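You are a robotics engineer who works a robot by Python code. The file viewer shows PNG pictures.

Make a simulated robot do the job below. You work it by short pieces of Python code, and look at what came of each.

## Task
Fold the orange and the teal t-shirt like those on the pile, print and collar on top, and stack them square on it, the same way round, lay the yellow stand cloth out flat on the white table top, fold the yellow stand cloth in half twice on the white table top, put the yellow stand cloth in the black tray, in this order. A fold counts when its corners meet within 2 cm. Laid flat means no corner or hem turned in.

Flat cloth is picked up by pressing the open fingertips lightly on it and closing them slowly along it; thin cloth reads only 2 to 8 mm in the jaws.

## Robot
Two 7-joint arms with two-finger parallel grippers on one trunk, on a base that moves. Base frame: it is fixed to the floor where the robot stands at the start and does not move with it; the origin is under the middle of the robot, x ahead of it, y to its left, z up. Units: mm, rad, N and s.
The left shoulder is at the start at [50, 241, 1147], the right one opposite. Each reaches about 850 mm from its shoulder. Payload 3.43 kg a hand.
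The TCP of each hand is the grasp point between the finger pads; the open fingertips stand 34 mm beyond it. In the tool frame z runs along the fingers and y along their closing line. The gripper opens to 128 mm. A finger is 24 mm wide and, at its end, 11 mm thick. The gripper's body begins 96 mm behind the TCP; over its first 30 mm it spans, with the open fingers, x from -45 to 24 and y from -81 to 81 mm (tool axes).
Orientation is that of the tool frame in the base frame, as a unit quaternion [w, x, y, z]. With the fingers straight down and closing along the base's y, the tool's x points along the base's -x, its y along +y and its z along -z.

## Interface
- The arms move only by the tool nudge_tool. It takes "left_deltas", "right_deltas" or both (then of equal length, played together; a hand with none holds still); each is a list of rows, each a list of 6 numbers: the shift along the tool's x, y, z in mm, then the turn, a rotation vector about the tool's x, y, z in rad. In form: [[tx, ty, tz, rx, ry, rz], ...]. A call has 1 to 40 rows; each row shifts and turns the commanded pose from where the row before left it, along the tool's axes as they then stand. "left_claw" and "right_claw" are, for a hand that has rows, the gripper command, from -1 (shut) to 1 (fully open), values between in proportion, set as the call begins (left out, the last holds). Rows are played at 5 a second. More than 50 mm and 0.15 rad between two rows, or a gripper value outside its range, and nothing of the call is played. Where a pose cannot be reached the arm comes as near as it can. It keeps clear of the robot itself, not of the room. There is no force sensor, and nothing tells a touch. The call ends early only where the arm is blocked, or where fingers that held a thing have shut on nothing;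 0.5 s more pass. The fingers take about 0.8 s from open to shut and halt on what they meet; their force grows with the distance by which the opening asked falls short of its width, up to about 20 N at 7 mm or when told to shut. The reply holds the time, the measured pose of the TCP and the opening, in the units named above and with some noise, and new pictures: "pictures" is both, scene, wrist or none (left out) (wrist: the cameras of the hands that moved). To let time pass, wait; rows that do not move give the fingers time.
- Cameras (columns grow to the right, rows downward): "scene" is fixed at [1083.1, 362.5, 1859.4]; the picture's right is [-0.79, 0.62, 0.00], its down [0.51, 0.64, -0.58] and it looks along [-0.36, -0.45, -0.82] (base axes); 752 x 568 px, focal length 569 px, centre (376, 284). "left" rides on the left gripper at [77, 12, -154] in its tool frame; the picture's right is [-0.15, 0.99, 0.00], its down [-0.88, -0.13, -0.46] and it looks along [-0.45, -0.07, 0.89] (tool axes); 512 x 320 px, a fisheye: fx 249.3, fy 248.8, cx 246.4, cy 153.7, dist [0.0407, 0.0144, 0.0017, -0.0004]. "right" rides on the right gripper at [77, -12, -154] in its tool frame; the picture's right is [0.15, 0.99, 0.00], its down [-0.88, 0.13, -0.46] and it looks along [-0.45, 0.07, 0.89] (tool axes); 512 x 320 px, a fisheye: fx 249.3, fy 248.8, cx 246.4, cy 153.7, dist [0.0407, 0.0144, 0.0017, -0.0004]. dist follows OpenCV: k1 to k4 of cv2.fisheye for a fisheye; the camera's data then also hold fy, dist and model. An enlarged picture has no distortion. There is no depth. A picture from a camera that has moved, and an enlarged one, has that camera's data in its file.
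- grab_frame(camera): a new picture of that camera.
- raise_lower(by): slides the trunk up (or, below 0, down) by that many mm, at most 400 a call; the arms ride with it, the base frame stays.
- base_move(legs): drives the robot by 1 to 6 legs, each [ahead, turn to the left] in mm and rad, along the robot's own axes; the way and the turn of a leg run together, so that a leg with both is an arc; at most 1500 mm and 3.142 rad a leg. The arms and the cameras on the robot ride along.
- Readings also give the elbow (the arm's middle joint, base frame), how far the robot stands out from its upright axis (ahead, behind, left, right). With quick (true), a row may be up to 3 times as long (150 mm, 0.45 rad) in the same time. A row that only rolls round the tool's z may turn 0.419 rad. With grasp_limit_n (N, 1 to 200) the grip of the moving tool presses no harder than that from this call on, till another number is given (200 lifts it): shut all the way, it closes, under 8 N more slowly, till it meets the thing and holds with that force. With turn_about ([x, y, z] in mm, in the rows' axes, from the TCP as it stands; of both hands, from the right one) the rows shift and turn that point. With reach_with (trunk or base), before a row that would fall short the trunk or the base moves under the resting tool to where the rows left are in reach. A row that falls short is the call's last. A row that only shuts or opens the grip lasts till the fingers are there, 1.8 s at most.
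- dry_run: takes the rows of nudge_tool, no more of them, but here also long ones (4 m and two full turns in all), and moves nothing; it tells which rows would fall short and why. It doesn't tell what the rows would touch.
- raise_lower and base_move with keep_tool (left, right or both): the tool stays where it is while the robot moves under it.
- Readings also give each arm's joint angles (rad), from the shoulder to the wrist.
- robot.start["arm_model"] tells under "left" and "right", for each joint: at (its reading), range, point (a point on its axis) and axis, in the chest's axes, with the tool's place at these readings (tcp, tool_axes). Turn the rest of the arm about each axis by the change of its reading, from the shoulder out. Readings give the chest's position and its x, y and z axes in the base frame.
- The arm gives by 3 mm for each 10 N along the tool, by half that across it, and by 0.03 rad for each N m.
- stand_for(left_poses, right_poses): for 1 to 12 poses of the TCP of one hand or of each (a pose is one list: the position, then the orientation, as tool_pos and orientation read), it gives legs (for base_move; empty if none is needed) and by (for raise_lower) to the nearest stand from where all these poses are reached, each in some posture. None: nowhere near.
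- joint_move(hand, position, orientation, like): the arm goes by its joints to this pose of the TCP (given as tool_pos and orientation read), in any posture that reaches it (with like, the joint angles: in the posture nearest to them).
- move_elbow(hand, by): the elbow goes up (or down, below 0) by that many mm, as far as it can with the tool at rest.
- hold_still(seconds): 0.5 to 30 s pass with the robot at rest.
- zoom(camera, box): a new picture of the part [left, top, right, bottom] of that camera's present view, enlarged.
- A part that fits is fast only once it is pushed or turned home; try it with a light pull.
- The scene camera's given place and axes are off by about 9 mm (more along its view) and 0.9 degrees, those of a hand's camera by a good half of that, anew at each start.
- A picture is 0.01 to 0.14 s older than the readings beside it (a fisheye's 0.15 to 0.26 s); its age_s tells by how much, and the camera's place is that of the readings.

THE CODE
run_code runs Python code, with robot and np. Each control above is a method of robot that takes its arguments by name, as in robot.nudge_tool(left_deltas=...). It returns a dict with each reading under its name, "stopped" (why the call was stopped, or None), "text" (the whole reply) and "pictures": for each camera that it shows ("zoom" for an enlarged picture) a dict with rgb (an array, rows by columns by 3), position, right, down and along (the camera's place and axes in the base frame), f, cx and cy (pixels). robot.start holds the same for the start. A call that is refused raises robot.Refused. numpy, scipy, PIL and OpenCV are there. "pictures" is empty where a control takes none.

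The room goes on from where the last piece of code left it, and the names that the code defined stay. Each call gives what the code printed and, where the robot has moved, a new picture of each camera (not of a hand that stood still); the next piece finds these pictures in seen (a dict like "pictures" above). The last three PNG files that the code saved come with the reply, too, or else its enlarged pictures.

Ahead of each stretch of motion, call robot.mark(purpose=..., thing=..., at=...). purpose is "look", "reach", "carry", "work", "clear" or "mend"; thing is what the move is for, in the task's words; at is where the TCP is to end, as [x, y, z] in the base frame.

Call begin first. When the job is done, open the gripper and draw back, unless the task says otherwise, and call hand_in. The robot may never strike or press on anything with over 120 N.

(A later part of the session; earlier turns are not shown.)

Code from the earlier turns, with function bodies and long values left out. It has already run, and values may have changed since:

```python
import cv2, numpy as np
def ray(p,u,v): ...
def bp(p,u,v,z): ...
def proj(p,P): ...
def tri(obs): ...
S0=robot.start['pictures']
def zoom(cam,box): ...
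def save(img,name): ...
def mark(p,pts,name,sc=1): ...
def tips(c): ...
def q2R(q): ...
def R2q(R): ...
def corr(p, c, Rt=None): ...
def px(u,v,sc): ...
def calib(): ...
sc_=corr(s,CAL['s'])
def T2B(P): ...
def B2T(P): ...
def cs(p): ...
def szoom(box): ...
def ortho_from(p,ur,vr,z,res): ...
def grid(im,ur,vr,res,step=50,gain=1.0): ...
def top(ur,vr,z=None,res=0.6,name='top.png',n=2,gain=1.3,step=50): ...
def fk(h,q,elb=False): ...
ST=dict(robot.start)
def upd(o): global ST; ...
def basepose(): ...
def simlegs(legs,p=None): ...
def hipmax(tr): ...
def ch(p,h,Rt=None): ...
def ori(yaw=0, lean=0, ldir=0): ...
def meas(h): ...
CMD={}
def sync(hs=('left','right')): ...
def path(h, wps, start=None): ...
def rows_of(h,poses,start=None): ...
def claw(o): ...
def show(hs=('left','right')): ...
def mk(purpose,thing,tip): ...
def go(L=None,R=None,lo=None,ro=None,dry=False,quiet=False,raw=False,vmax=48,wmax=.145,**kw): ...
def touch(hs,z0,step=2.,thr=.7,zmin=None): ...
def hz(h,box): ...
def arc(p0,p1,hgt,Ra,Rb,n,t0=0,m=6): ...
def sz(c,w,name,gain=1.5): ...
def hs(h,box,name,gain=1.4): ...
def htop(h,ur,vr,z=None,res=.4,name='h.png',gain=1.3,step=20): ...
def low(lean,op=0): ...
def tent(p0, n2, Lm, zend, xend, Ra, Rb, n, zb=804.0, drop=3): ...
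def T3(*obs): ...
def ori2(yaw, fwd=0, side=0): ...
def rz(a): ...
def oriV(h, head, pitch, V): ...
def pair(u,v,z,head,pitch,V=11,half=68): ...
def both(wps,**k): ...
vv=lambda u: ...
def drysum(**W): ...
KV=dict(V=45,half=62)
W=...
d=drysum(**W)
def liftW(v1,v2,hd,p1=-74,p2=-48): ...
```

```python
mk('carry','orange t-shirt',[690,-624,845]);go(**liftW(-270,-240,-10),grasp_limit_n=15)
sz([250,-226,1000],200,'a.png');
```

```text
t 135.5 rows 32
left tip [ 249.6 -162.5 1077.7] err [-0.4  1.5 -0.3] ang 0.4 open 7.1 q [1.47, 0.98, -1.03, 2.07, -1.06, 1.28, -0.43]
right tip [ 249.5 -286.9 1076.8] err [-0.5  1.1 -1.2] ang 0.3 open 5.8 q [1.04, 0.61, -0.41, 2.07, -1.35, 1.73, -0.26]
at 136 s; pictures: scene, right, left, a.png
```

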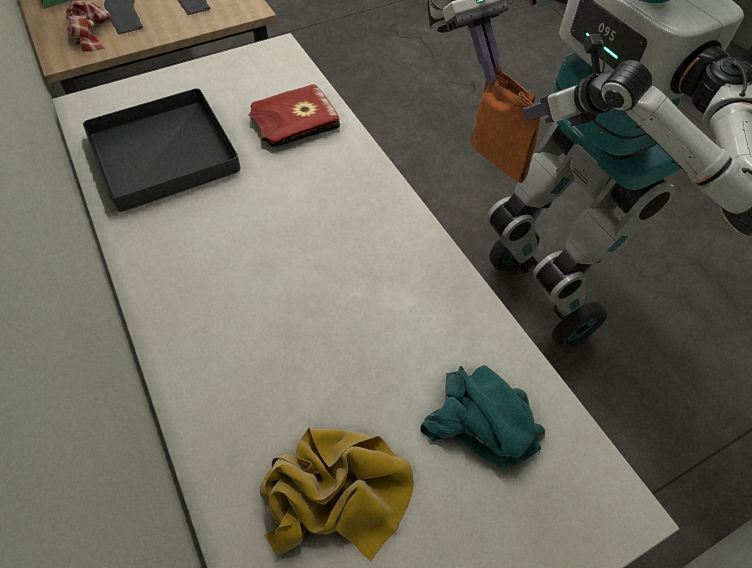

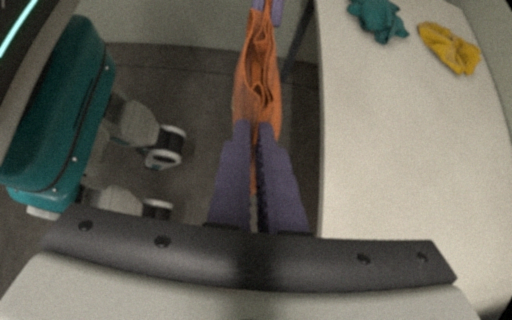

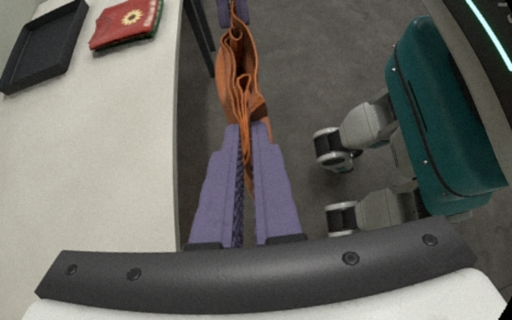

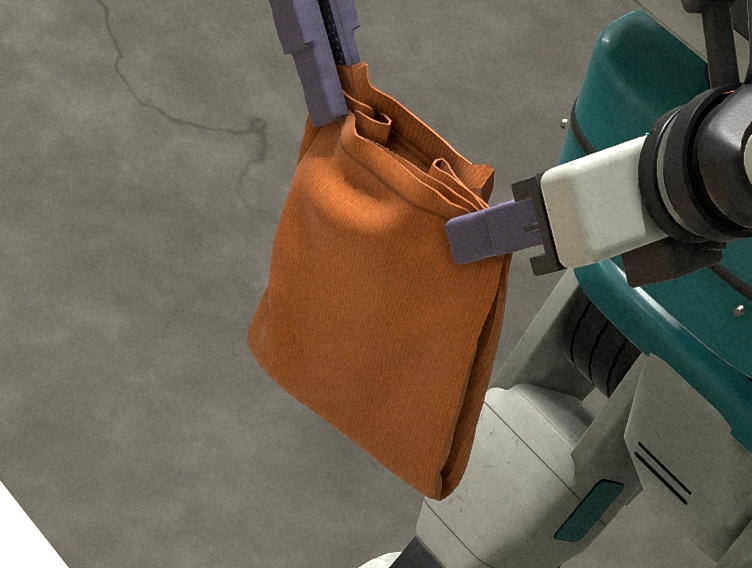

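```python
def route(ut,vt,adeg,ht=0.):
    # pivot, straight, arc to heading ht; adeg = heading of the straight (table axes)
    u0,v0,h0=basepose();a=np.radians(adeg);sg=np.sign(ht-a)
    Lr=np.linalg.solve([[np.cos(a),sg*(np.sin(ht)-np.sin(a))],[np.sin(a),sg*(np.cos(a)-np.cos(ht))]],[ut-u0,vt-v0])
    legs=[[0,float(a-h0)],[float(Lr[0]),0],[float(Lr[1]*abs(ht-a)),float(ht-a)]]
    tr=simlegs(legs);print(legs,tr[-1],'hip',hipmax(tr));return legs
legs=route(178,-686,-72)
o=upd(robot.base_move(legs=legs));sync();print(basepose());show()
pA=sz([590,-686,860],170,'a.png');htop('left',(440,820),(-860,-520),z=832,name='b.png',res=.4);htop('right',(440,820),(-860,-520),z=832,name='c.png',res=.4)
```

```text
[[0, -1.2518002085483149], [333.46401285900293, 0], [265.3543888254467, 1.2566370614359172]] [ 178. -686.   -0.] hip 313.005285659899
(np.float64(180.25775737726315), np.float64(-688.014615328279), np.float64(0.006163147112397627))
left tip [ 555.2 -622.3 1077.5] err [0. 0. 0.] ang 0.0 open 7.1 q [1.47, 0.98, -1.03, 2.08, -1.06, 1.27, -0.42]
right tip [ 556.4 -745.6 1077.6] err [0. 0. 0.] ang 0.0 open 5.4 q [1.04, 0.61, -0.42, 2.07, -1.35, 1.73, -0.26]
at 145 s; pictures: scene, right, left, a.png, b.png, c.png
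```

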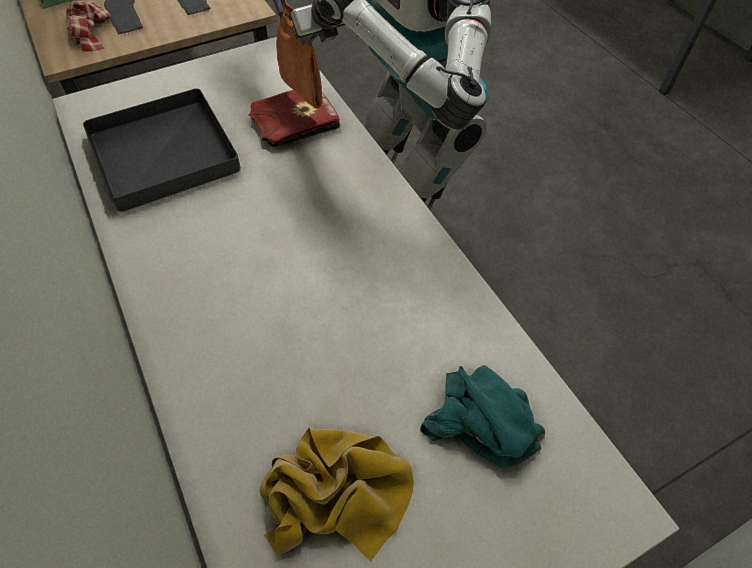

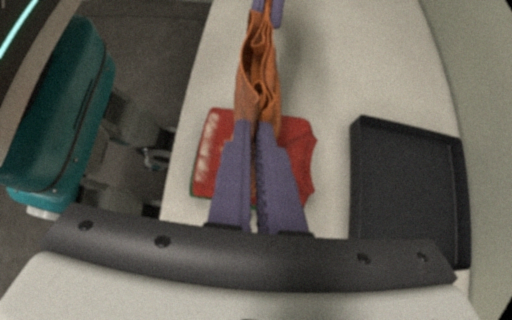

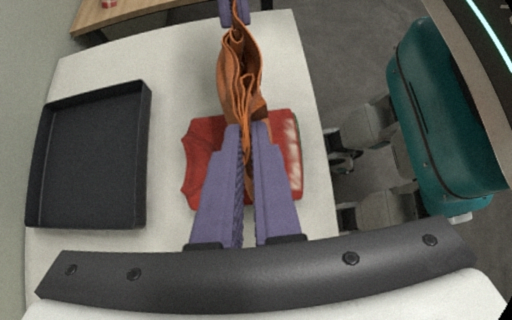

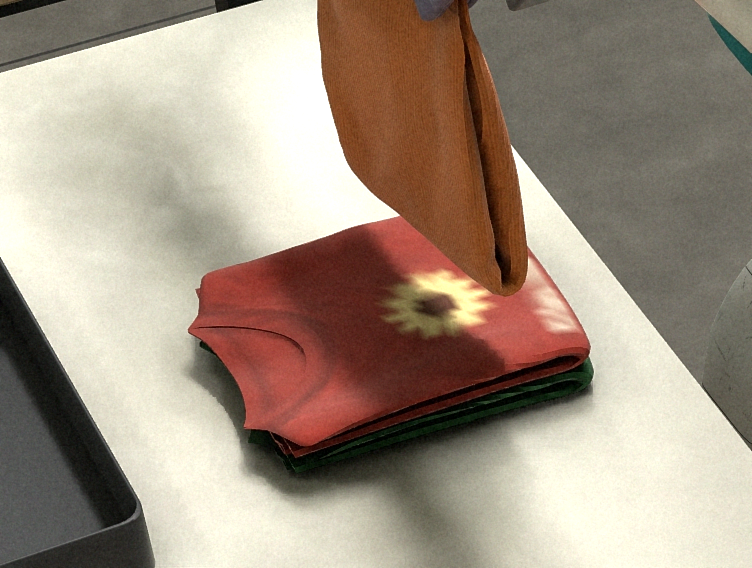

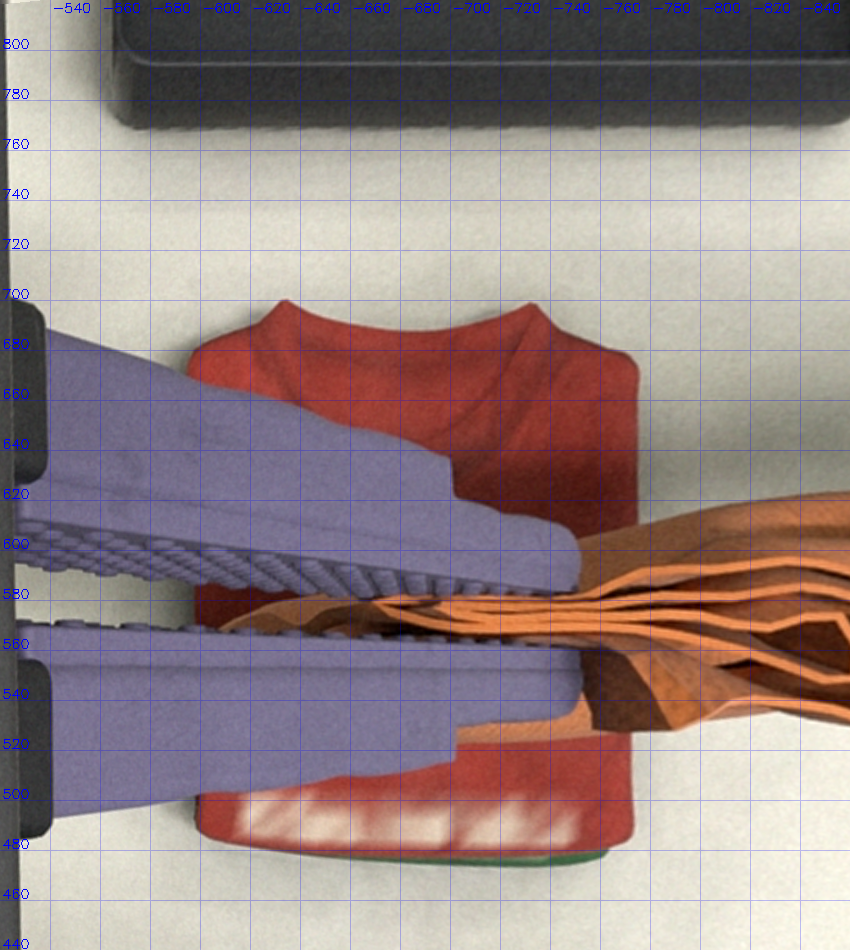

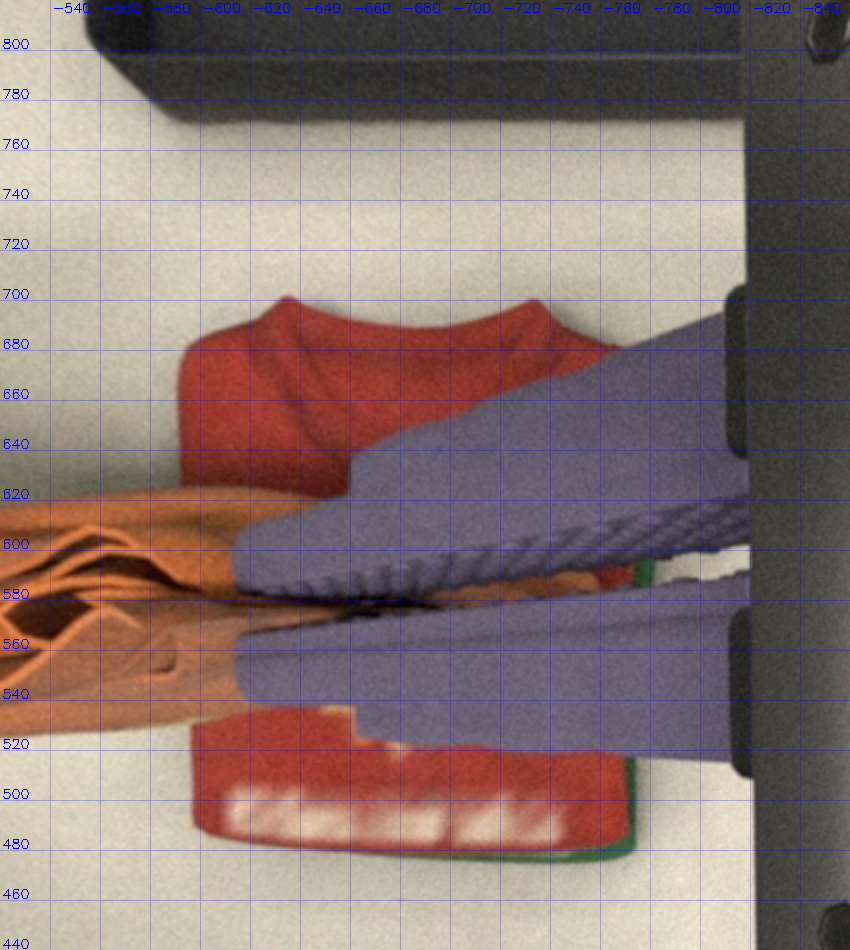

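```python
VP=-685
W=both([(8,491,VP,1035,0,3),(11,492,VP,1017,0,4),(15,531,VP,994,0,10),(20,592,VP,935,0,20),(25,636,VP,880,0,28),(29,658,VP,855,0,32)],**KV)
d=drysum(**W);print(d)
if 'every' in d:
    go(**W)
    pA=sz([590,-686,860],150,'a.png');htop('left',(440,760),(-820,-550),z=850,name='b.png',res=.4);htop('right',(440,760),(-820,-550),z=850,name='c.png',res=.4)
```

```text
every row is in reach
t 151.7 rows 29
left tip [ 656.5 -623.4  857.6] err [-1.5 -0.4  2.6] ang 0.4 open 8.2 q [1.18, 0.52, -1.26, 1.06, -0.99, 1.52, -0.9]
right tip [ 656.7 -746.5  857.5] err [-1.3  0.5  2.5] ang 0.5 open 6.1 q [0.91, 0.38, -0.66, 1.1, -1.45, 1.77, -0.79]
at 152 s; pictures: scene, right, left, a.png, b.png, c.png
```

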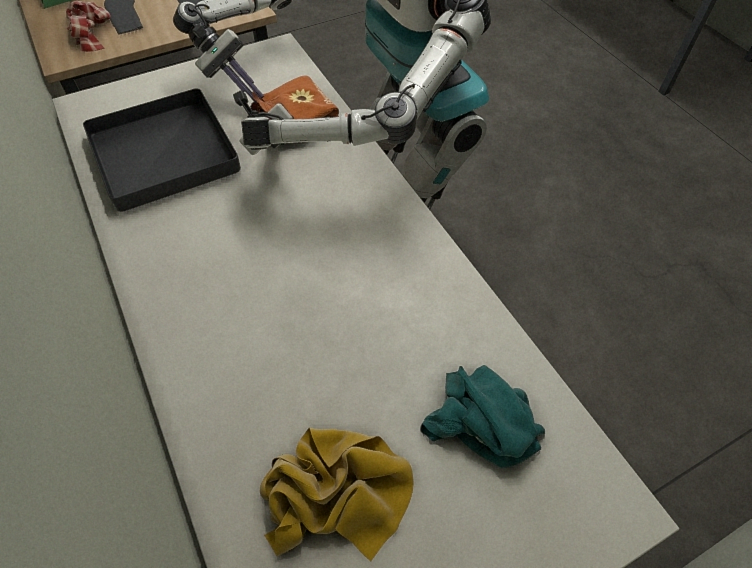

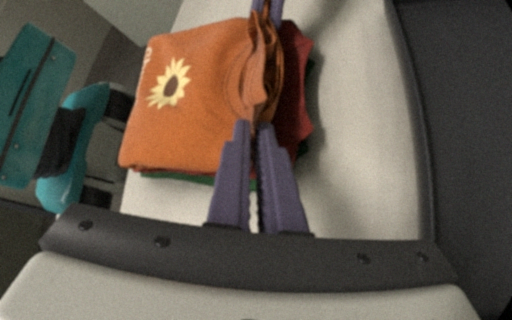

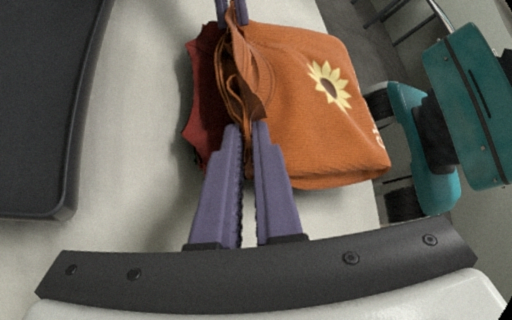

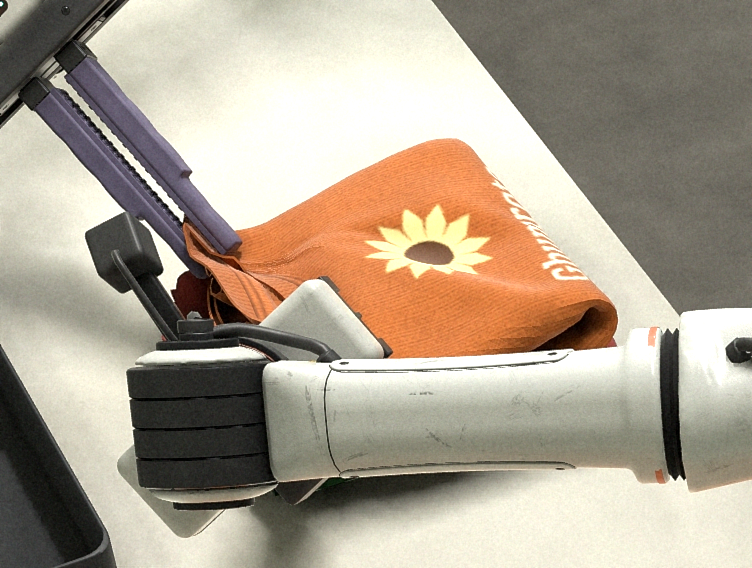

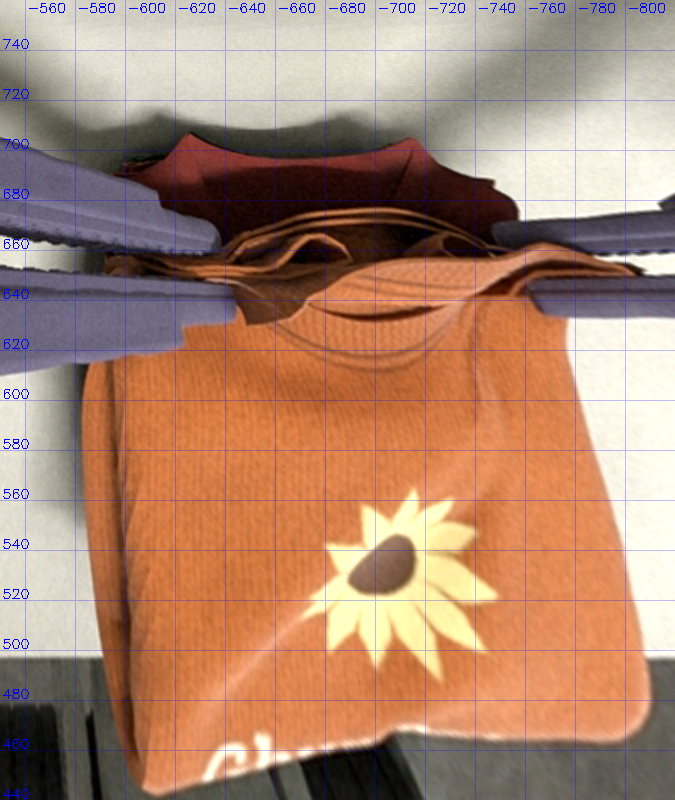

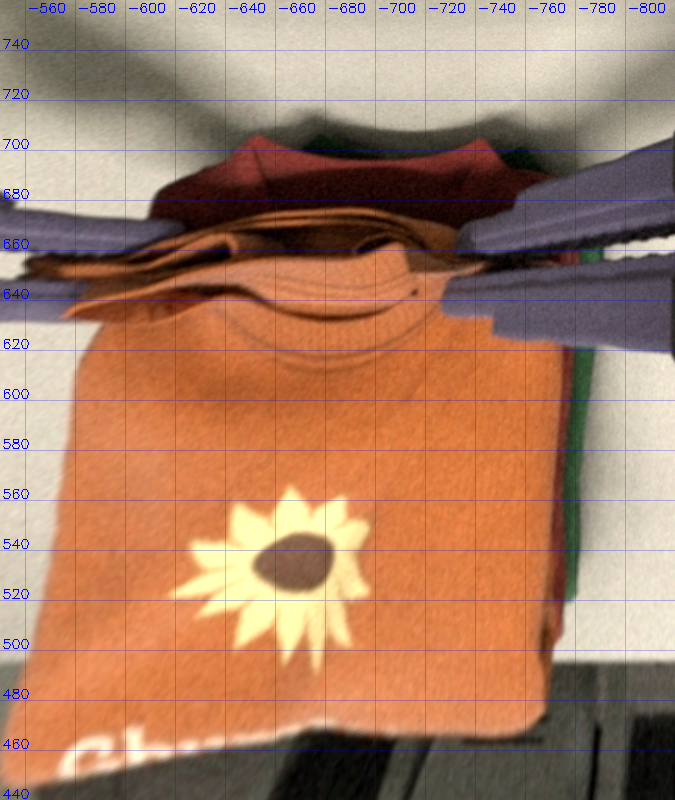

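```python
def camT(h): return B2T(ch(robot.grab_frame(camera=h)['pictures'][h],h)['position'])
def tri_o(z,**pts):
    # points read off top views (made at height z) of cameras: left/right/scene=(u,v)
    A=np.zeros((3,3));b=np.zeros(3);Ms=[]
    for h,(u,v) in pts.items():
        o=B2T(sc_['position']) if h=='scene' else camT(h);d=np.array([u,v,z])-o;d/=np.linalg.norm(d);M=np.eye(3)-np.outer(d,d);A+=M;b+=M@o;Ms.append((M,o))
    X=np.linalg.solve(A,b);return X,[round(float(np.linalg.norm(M@(X-o))),1) for M,o in Ms]
print('flower',tri_o(850,left=(534,-702),right=(535,-668)))
print('near left',tri_o(850,left=(443,-608),right=(446,-552)))
print('near right',tri_o(850,left=(468,-806),right=(469,-765)))
print('red collar',tri_o(850,left=(707,-626),right=(706,-653)),tri_o(850,left=(705,-715),right=(704,-743)))
print(ST['chest position'],ST['trunk travel left (down, up)'])
```

```text
flower (array([ 557.7, -685. ,  868.8]), [0.1, 0.1])
near left (array([ 496.2, -598. ,  879.2]), [0.1, 0.1])
near right (array([ 504.3, -772.5,  871.9]), [0.2, 0.2])
red collar (array([ 702.4, -634.5,  831.2]), [0.4, 0.4]) (array([ 700. , -734. ,  830.8]), [0.4, 0.4])
[57.7, -708.7, 1147.3] [-319.0, 82.0]
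at 152 s; pictures: none, as the robot has not moved
```

```python
sync()
def away(h,wp):
    p,Q=CMD[h];return [(t,p+np.array(d)*[1,1 if h=='left' else -1,1],Q if R_ is None else R_) for t,d,R_ in wp]
Lw=away('left',[(3,[1,0,0],None),(8,[16,42,10],None),(13,[20,90,70],oriV('left',0,15,35))])
Rw=away('right',[(3,[1,0,0],None),(8,[16,42,10],None),(13,[20,90,70],oriV('right',0,15,35))])
print(drysum(L=Lw,R=Rw))
mk('clear','orange t-shirt',Lw[-1][1]);go(L=Lw,R=Rw,lo=24,ro=24,grasp_limit_n=200)
pA=sz([590,-686,860],150,'a.png');htop('left',(440,760),(-820,-550),z=860,name='b.png',res=.4);htop('right',(440,760),(-820,-550),z=860,name='c.png',res=.4)
```

```text
every row is in reach
t 155.8 rows 13
left tip [ 678.  -533.2  925.7] err [ 1.6  0.1 -1.9] ang 0.4 open 24.1 q [1.35, 0.74, -1.24, 1.31, -1.13, 1.57, -0.92]
right tip [ 677.6 -836.8  925.6] err [ 0.9 -0.2 -1.9] ang 0.2 open 24.1 q [1.09, 0.63, -0.76, 1.33, -1.43, 1.8, -0.83]
at 156 s; pictures: scene, right, left, a.png, b.png, c.png
```

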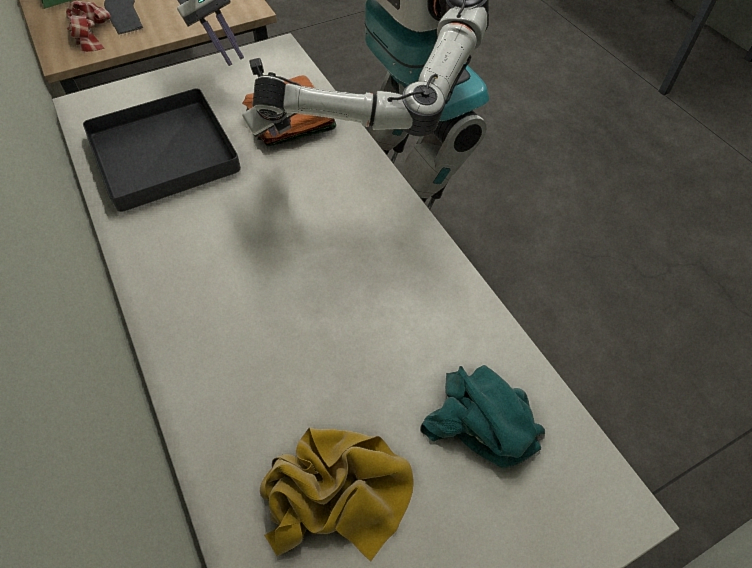

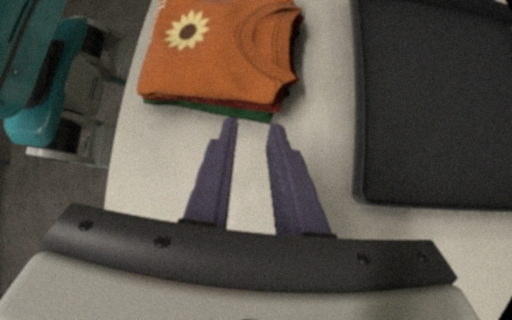

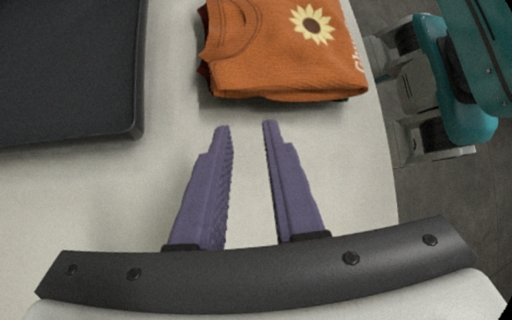

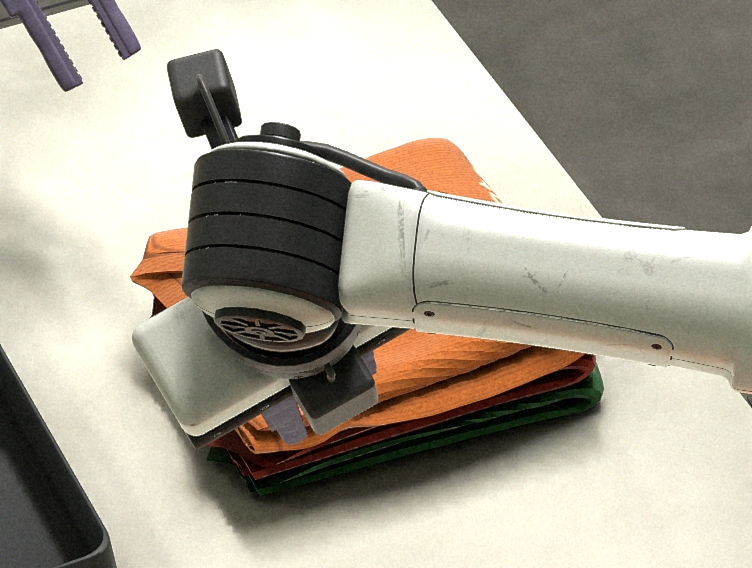

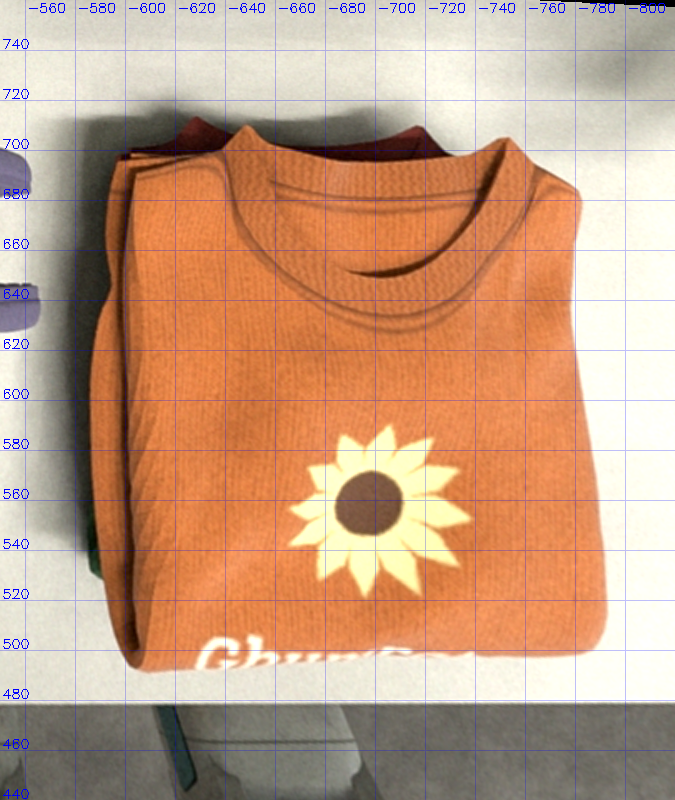

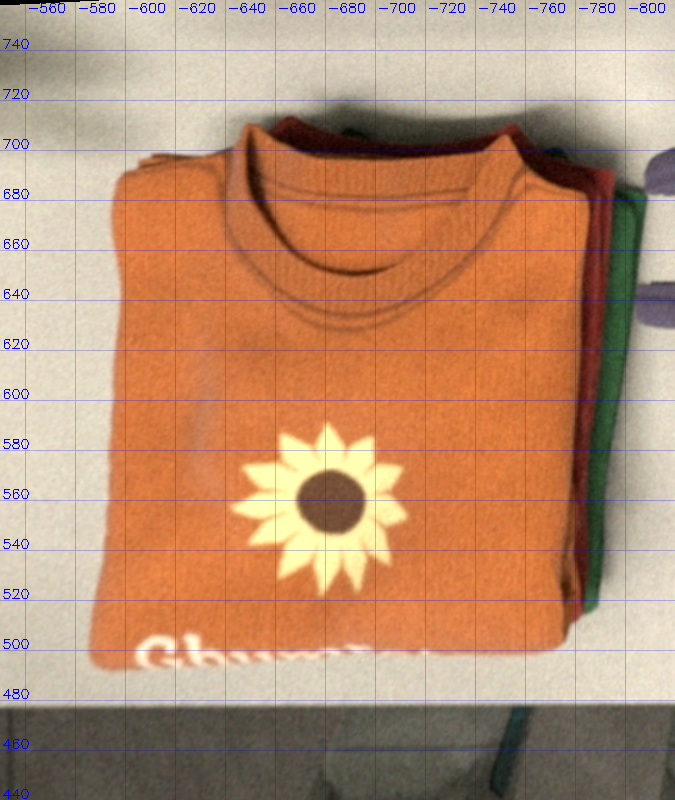

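```python
sync()
W=both([(9,545,VP,915,0,6),(14,537,VP,842,0,3),(16,537,VP,840,0,3),(21,540,VP,915,0,3)],V=14,half=62)
W['L'].append((27,[560,-560,1000],oriV('left',0,0,15)));W['R'].append((27,[560,-810,1000],oriV('right',0,0,15)))
d=drysum(**W);print(d)
if 'every' in d:
    mk('work','orange t-shirt',[537,-623,840]);go(**W,lo=56,ro=56)
    pA=sz([590,-686,860],150,'a.png');htop('left',(440,760),(-820,-550),z=860,name='b.png',res=.4);htop('right',(440,760),(-820,-550),z=860,name='c.png',res=.4)
```

```text
every row is in reach
t 161.8 rows 27
left tip [ 560.4 -561.1 1000.4] err [ 0.4 -1.1  0.4] ang 0.2 open 56.1 q [1.65, 0.83, -1.26, 2.04, -1.26, 1.63, -0.31]
right tip [ 560.1 -808.6 1000.1] err [0.1 1.4 0.1] ang 0.4 open 56.1 q [1.48, 0.78, -1.05, 2.04, -1.33, 1.75, -0.26]
at 162 s; pictures: scene, right, left, a.png, b.png, c.png
```

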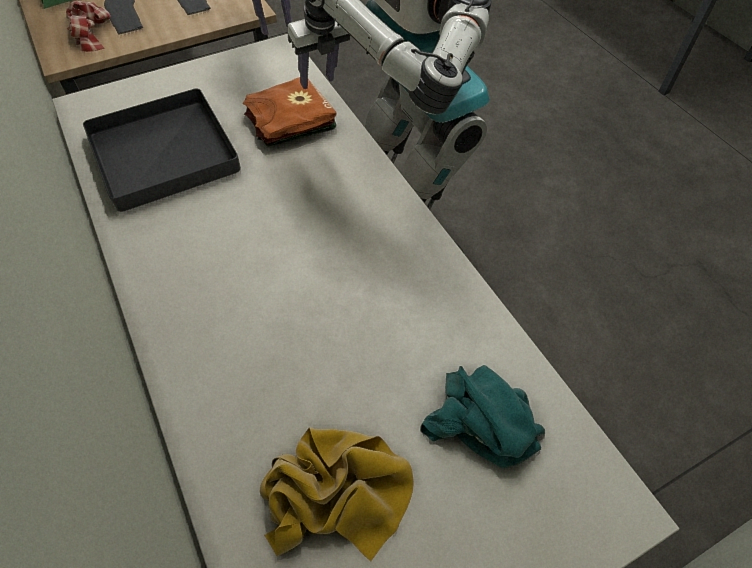

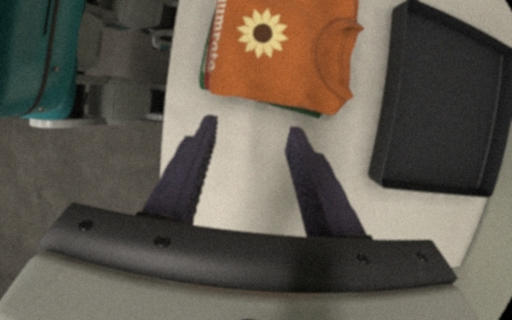

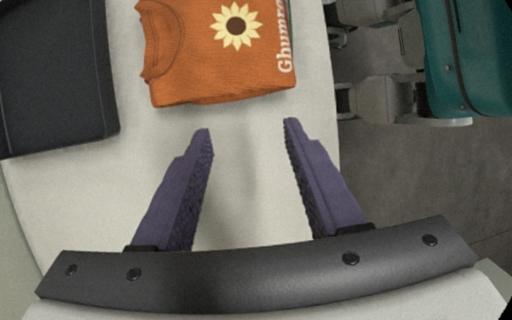

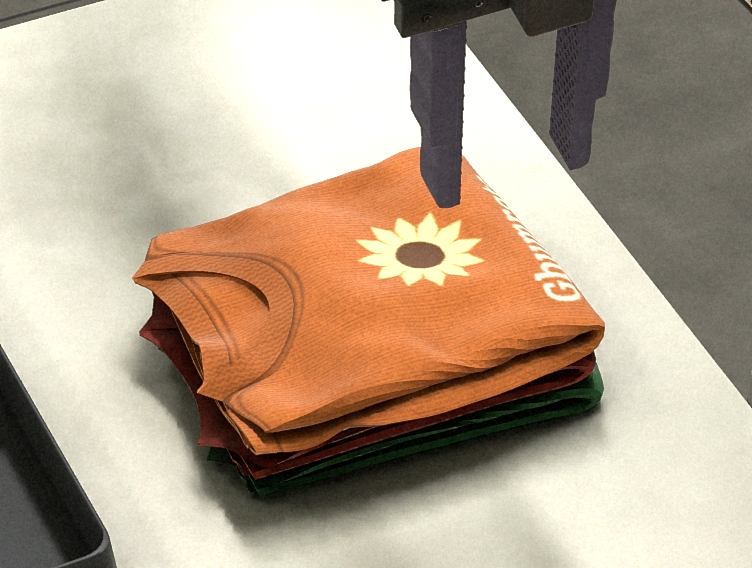

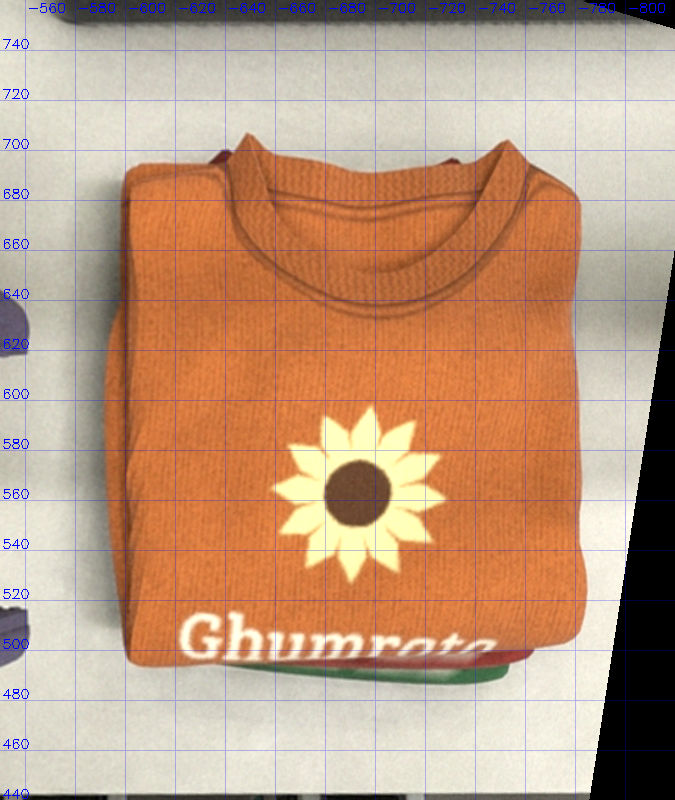

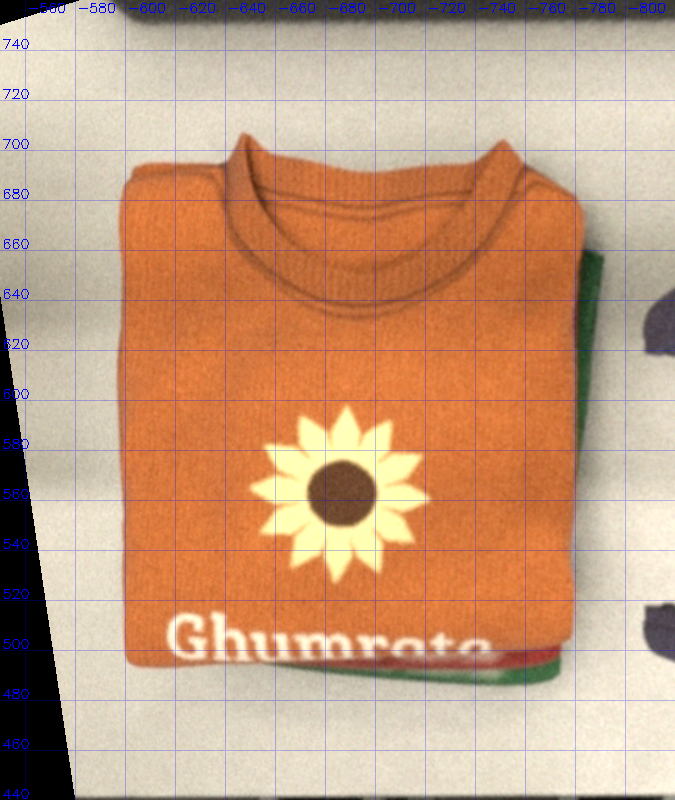

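```python
sz([620,275,820],150,'a.png',gain=2.2)
top((480,760),(140,420),z=820,res=.28,name='b.png',n=1,gain=2.2,step=20);
im=S0['left']['rgb'][110:240,210:360];save(np.clip(cv2.resize(im,None,fx=6,fy=6,interpolation=cv2.INTER_CUBIC)*1.8,0,255).astype(np.uint8),'c.png')
for a in(95,100,105): route(215,-200,a)
```

```text
[[0, 1.6498996422822154], [412.63092163574015, 0], [117.48890466749724, -1.6580627893946132]] [ 215. -200.    0.] hip 386.089056949642
[[0, 1.7371661048819318], [374.93454089464626, 0], [176.7522661376428, -1.7453292519943295]] [ 215. -200.   -0.] hip 388.61031502567363
[[0, 1.8244325674816486], [339.9026253676105, 0], [232.6012308745989, -1.8325957145940461]] [ 215. -200.    0.] hip 397.8927886972316
at 162 s; pictures: a.png, b.png, c.png
```

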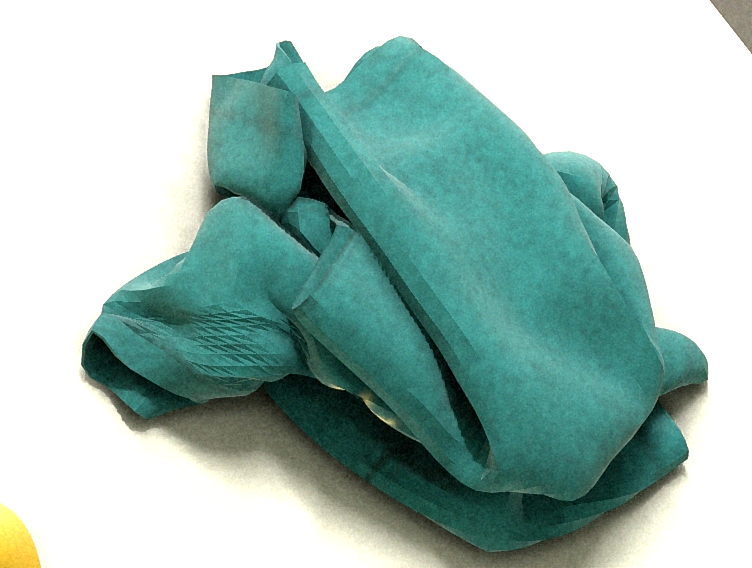

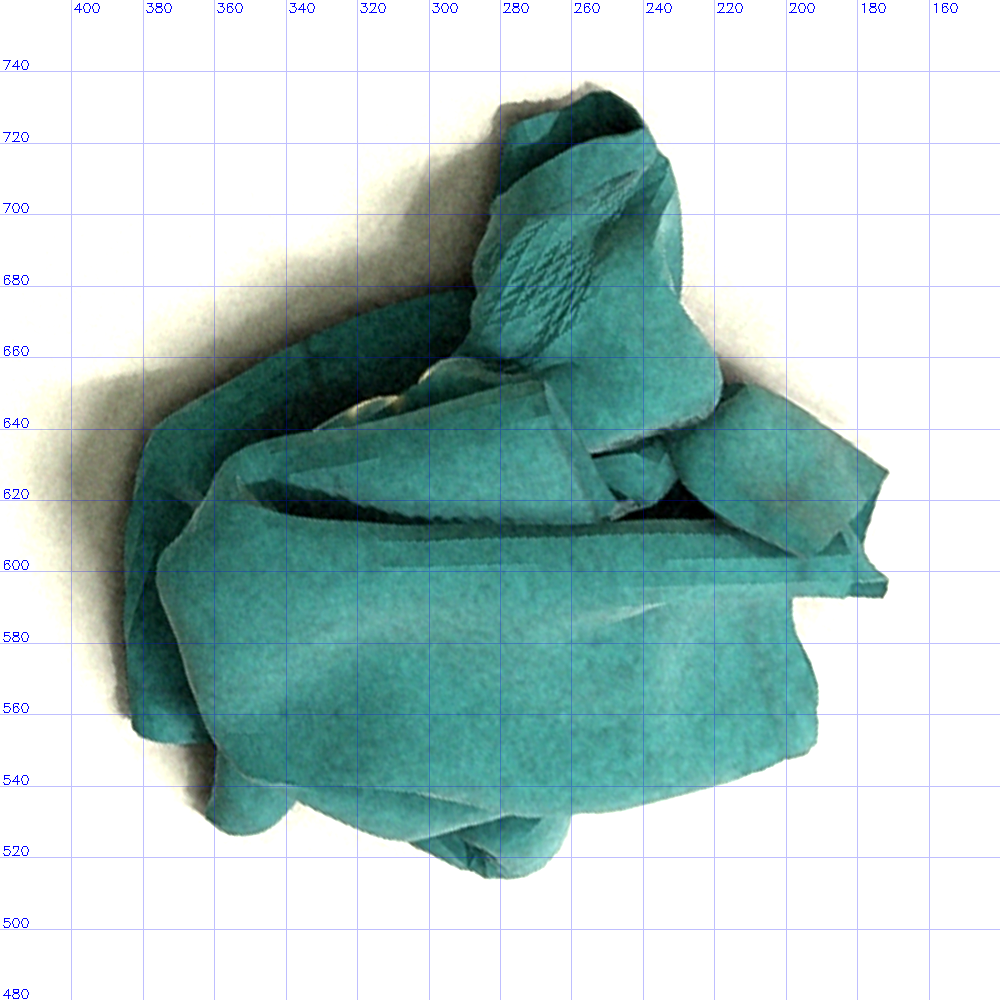

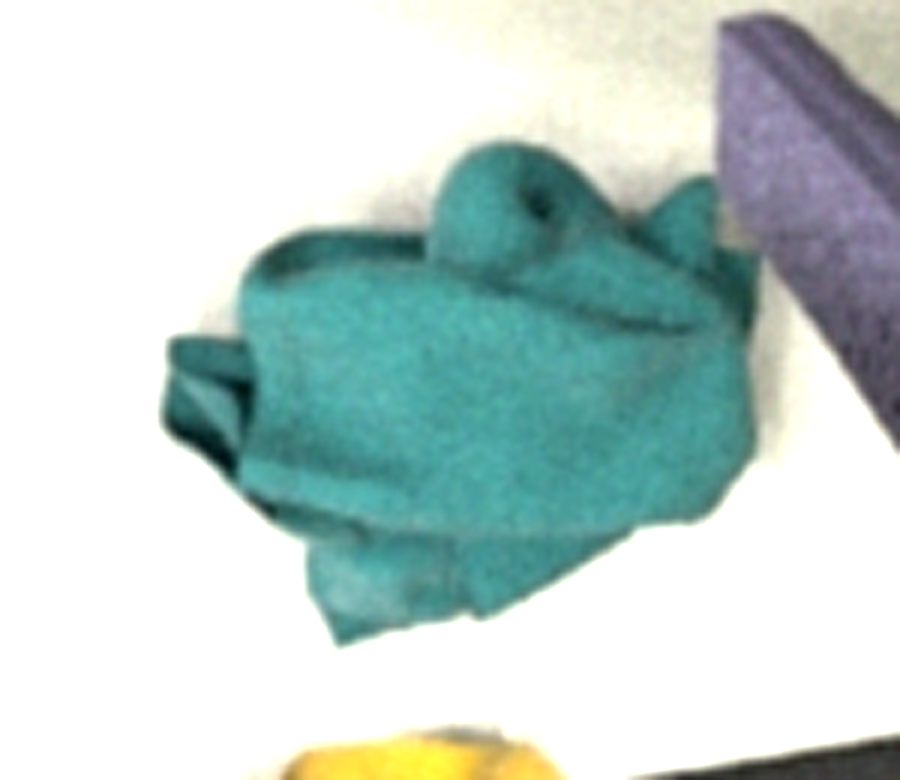

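```python
mk('reach','teal t-shirt',[630,260,900])
o=upd(robot.base_move(legs=route(212,-190,98)));sync();print(basepose());show()
Lw=[(14,[625,230,935],ori(60,8,180))]
print(drysum(L=Lw));go(L=Lw)
htop('left',(480,760),(140,420),z=825,res=.28,name='b.png',gain=2);hs('left',[100,0,400,230],'c.png',2);
```

```text
[[0, 1.7022595198420452], [401.36160395874856, 0], [151.1070356208323, -1.710422666954443]] [ 212. -190.   -0.] hip 386.08493205855825
(np.float64(224.79121984503115), np.float64(-188.51047047997858), np.float64(-0.015836852887602365))
left tip [ 602.6  -74.4 1000. ] err [0. 0. 0.] ang 0.0 open 56.1 q [1.65, 0.83, -1.26, 2.04, -1.26, 1.63, -0.31]
right tip [ 596.3 -322.4  999.7] err [0. 0. 0.] ang 0.0 open 56.1 q [1.48, 0.78, -1.05, 2.05, -1.33, 1.75, -0.26]
every row is in reach
t 175.8 rows 14
left tip [625.1 229.6 935.2] err [ 0.1 -0.4  0.2] ang 0.3 open 56.1 q [1.44, 1.5, -1.23, 1.98, -1.56, 1.64, -1.6]
at 176 s; pictures: scene, right, left, b.png, c.png
```

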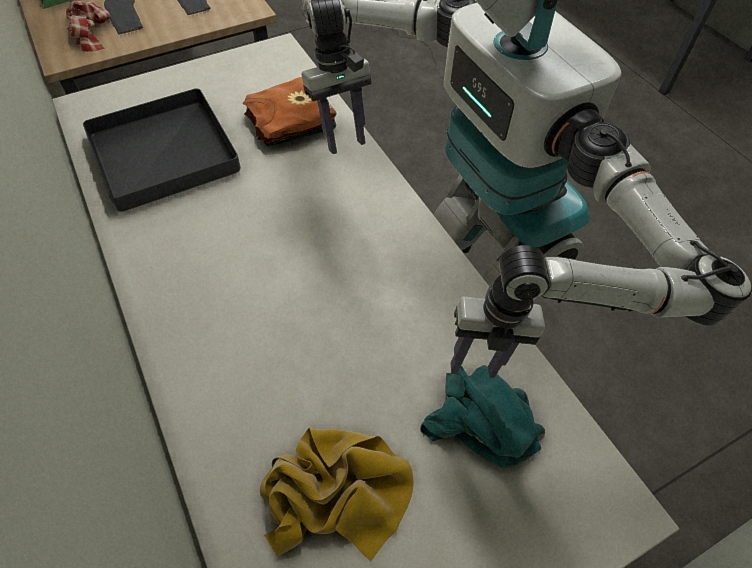

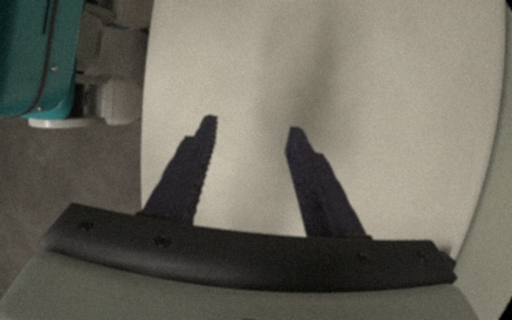

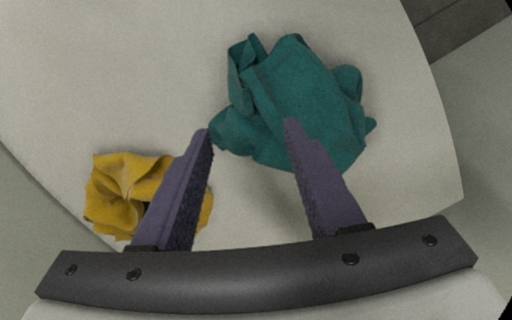

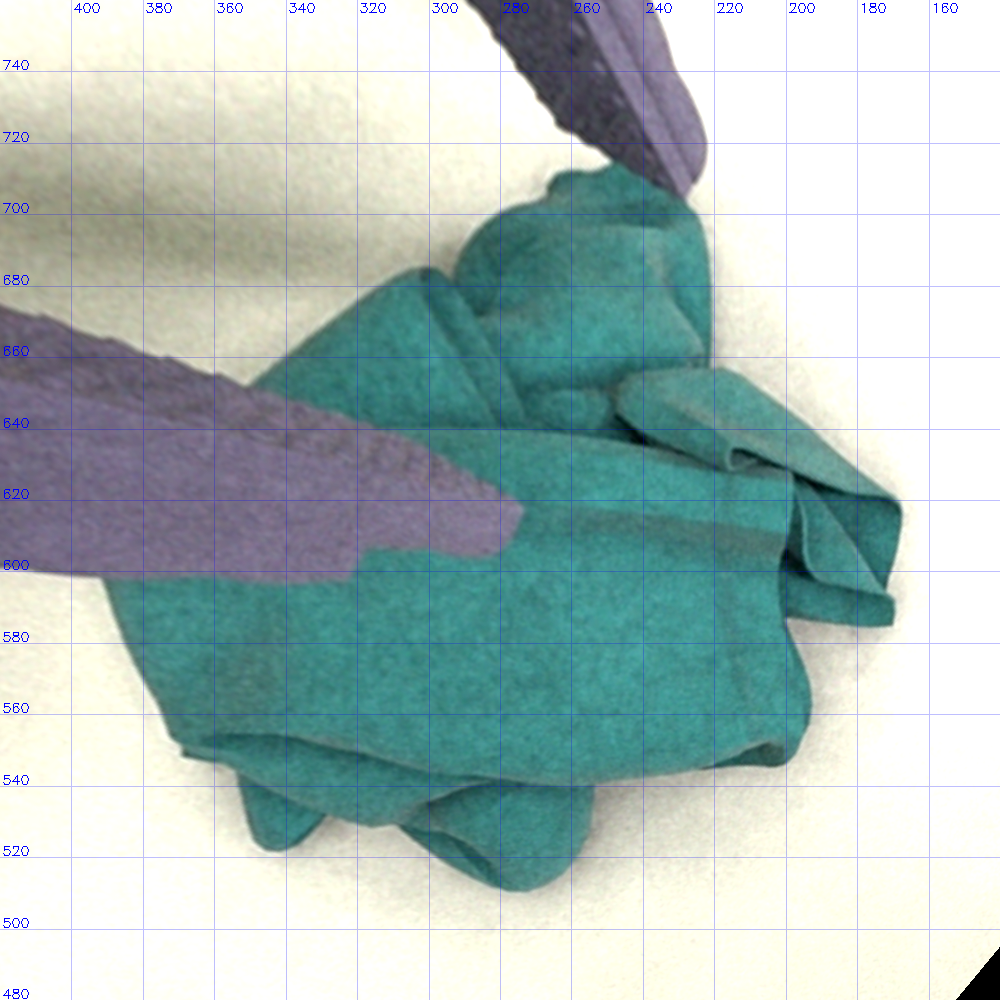

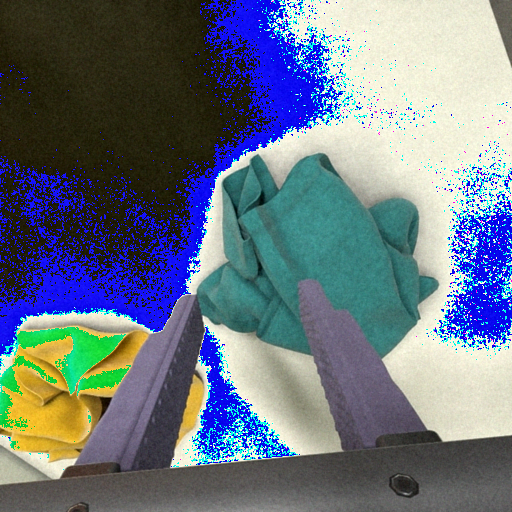

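```python
pL=hs('left',[205,20,325,140],'b.png',2.2);pL2=hs('left',[215,25,275,100],'c.png',2.2);pA=sz([620,250,830],125,'a.png',gain=2.4)
```

```text
at 176 s; pictures: b.png, c.png, a.png
```

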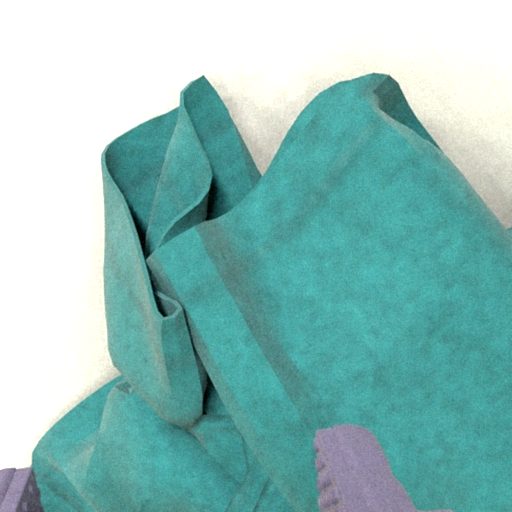

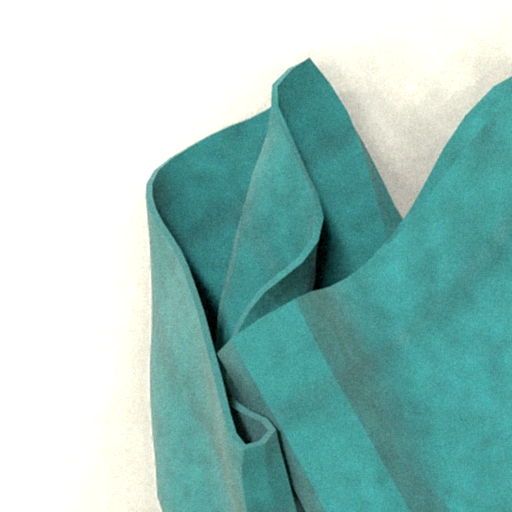

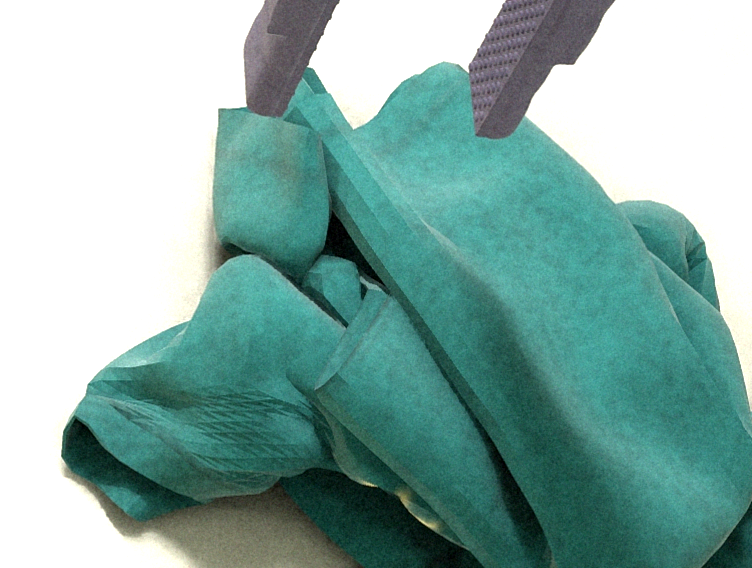

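```python
def epi(pa,uv,pb,name,zs=range(800,900,10)):
    im=np.clip(pb['rgb']*2.2,0,255).astype(np.uint8).copy()
    for z in zs:
        q=proj(pb,bp(pa,*uv,z));cv2.circle(im,(int(q[0]),int(q[1])),2,(255,0,0),-1);cv2.putText(im,str(z),(int(q[0])+3,int(q[1])-2),0,.33,(255,0,0),1)
    save(im,name)
im=np.clip(pA['rgb']*2.2,0,255).astype(np.uint8).copy()
for uv,col in(((148,260),(255,0,0)),((168,312),(0,0,255)),((375,75),(255,0,255)),((104,152),(0,0,0))):
    for z in range(800,900,10):
        q=proj(pA,bp(pL,*uv,z));cv2.circle(im,(int(q[0]),int(q[1])),2,col,-1)
        if z%20==0:cv2.putText(im,str(z),(int(q[0])+3,int(q[1])-2),0,.33,col,1)
save(cv2.resize(im[0:300,150:550],None,fx=3,fy=3,interpolation=cv2.INTER_CUBIC),'a.png')
```

```text
at 176 s; pictures: a.png
```

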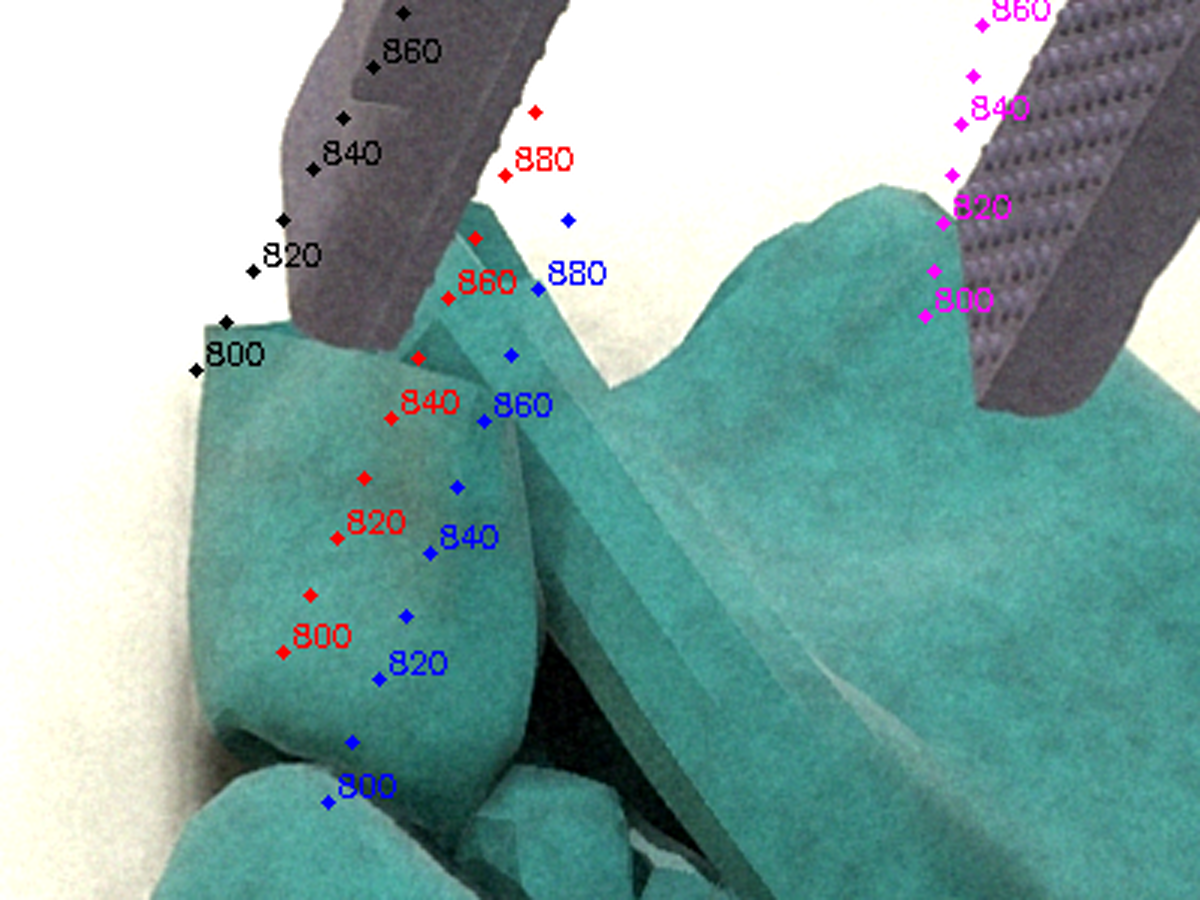

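```python
print(B2T(bp(pL,148,260,859)),B2T(bp(pL,168,312,865)),B2T(bp(pL,205,372,858)),B2T(bp(pL,225,290,848)))
g=np.array([613,211,878.])
go(L=[(7,g,ori2(94,18,0))],lo=32)
pL=hs('left',[185,70,305,190],'b.png',2.2);pA=sz([620,215,850],125,'a.png',gain=2.4)
```

```text
[618.6 195.4 859. ] [621.3 208.3 865. ] [625.4 228.9 858. ] [609.5 215.8 848. ]
t 177.6 rows 7
left tip [613.3 210.6 877.5] err [ 0.3 -0.4 -0.5] ang 0.2 open 32.0 q [1.43, 1.17, -1.41, 1.61, -1.48, 1.88, -1.02]
at 178 s; pictures: scene, left, b.png, a.png
```

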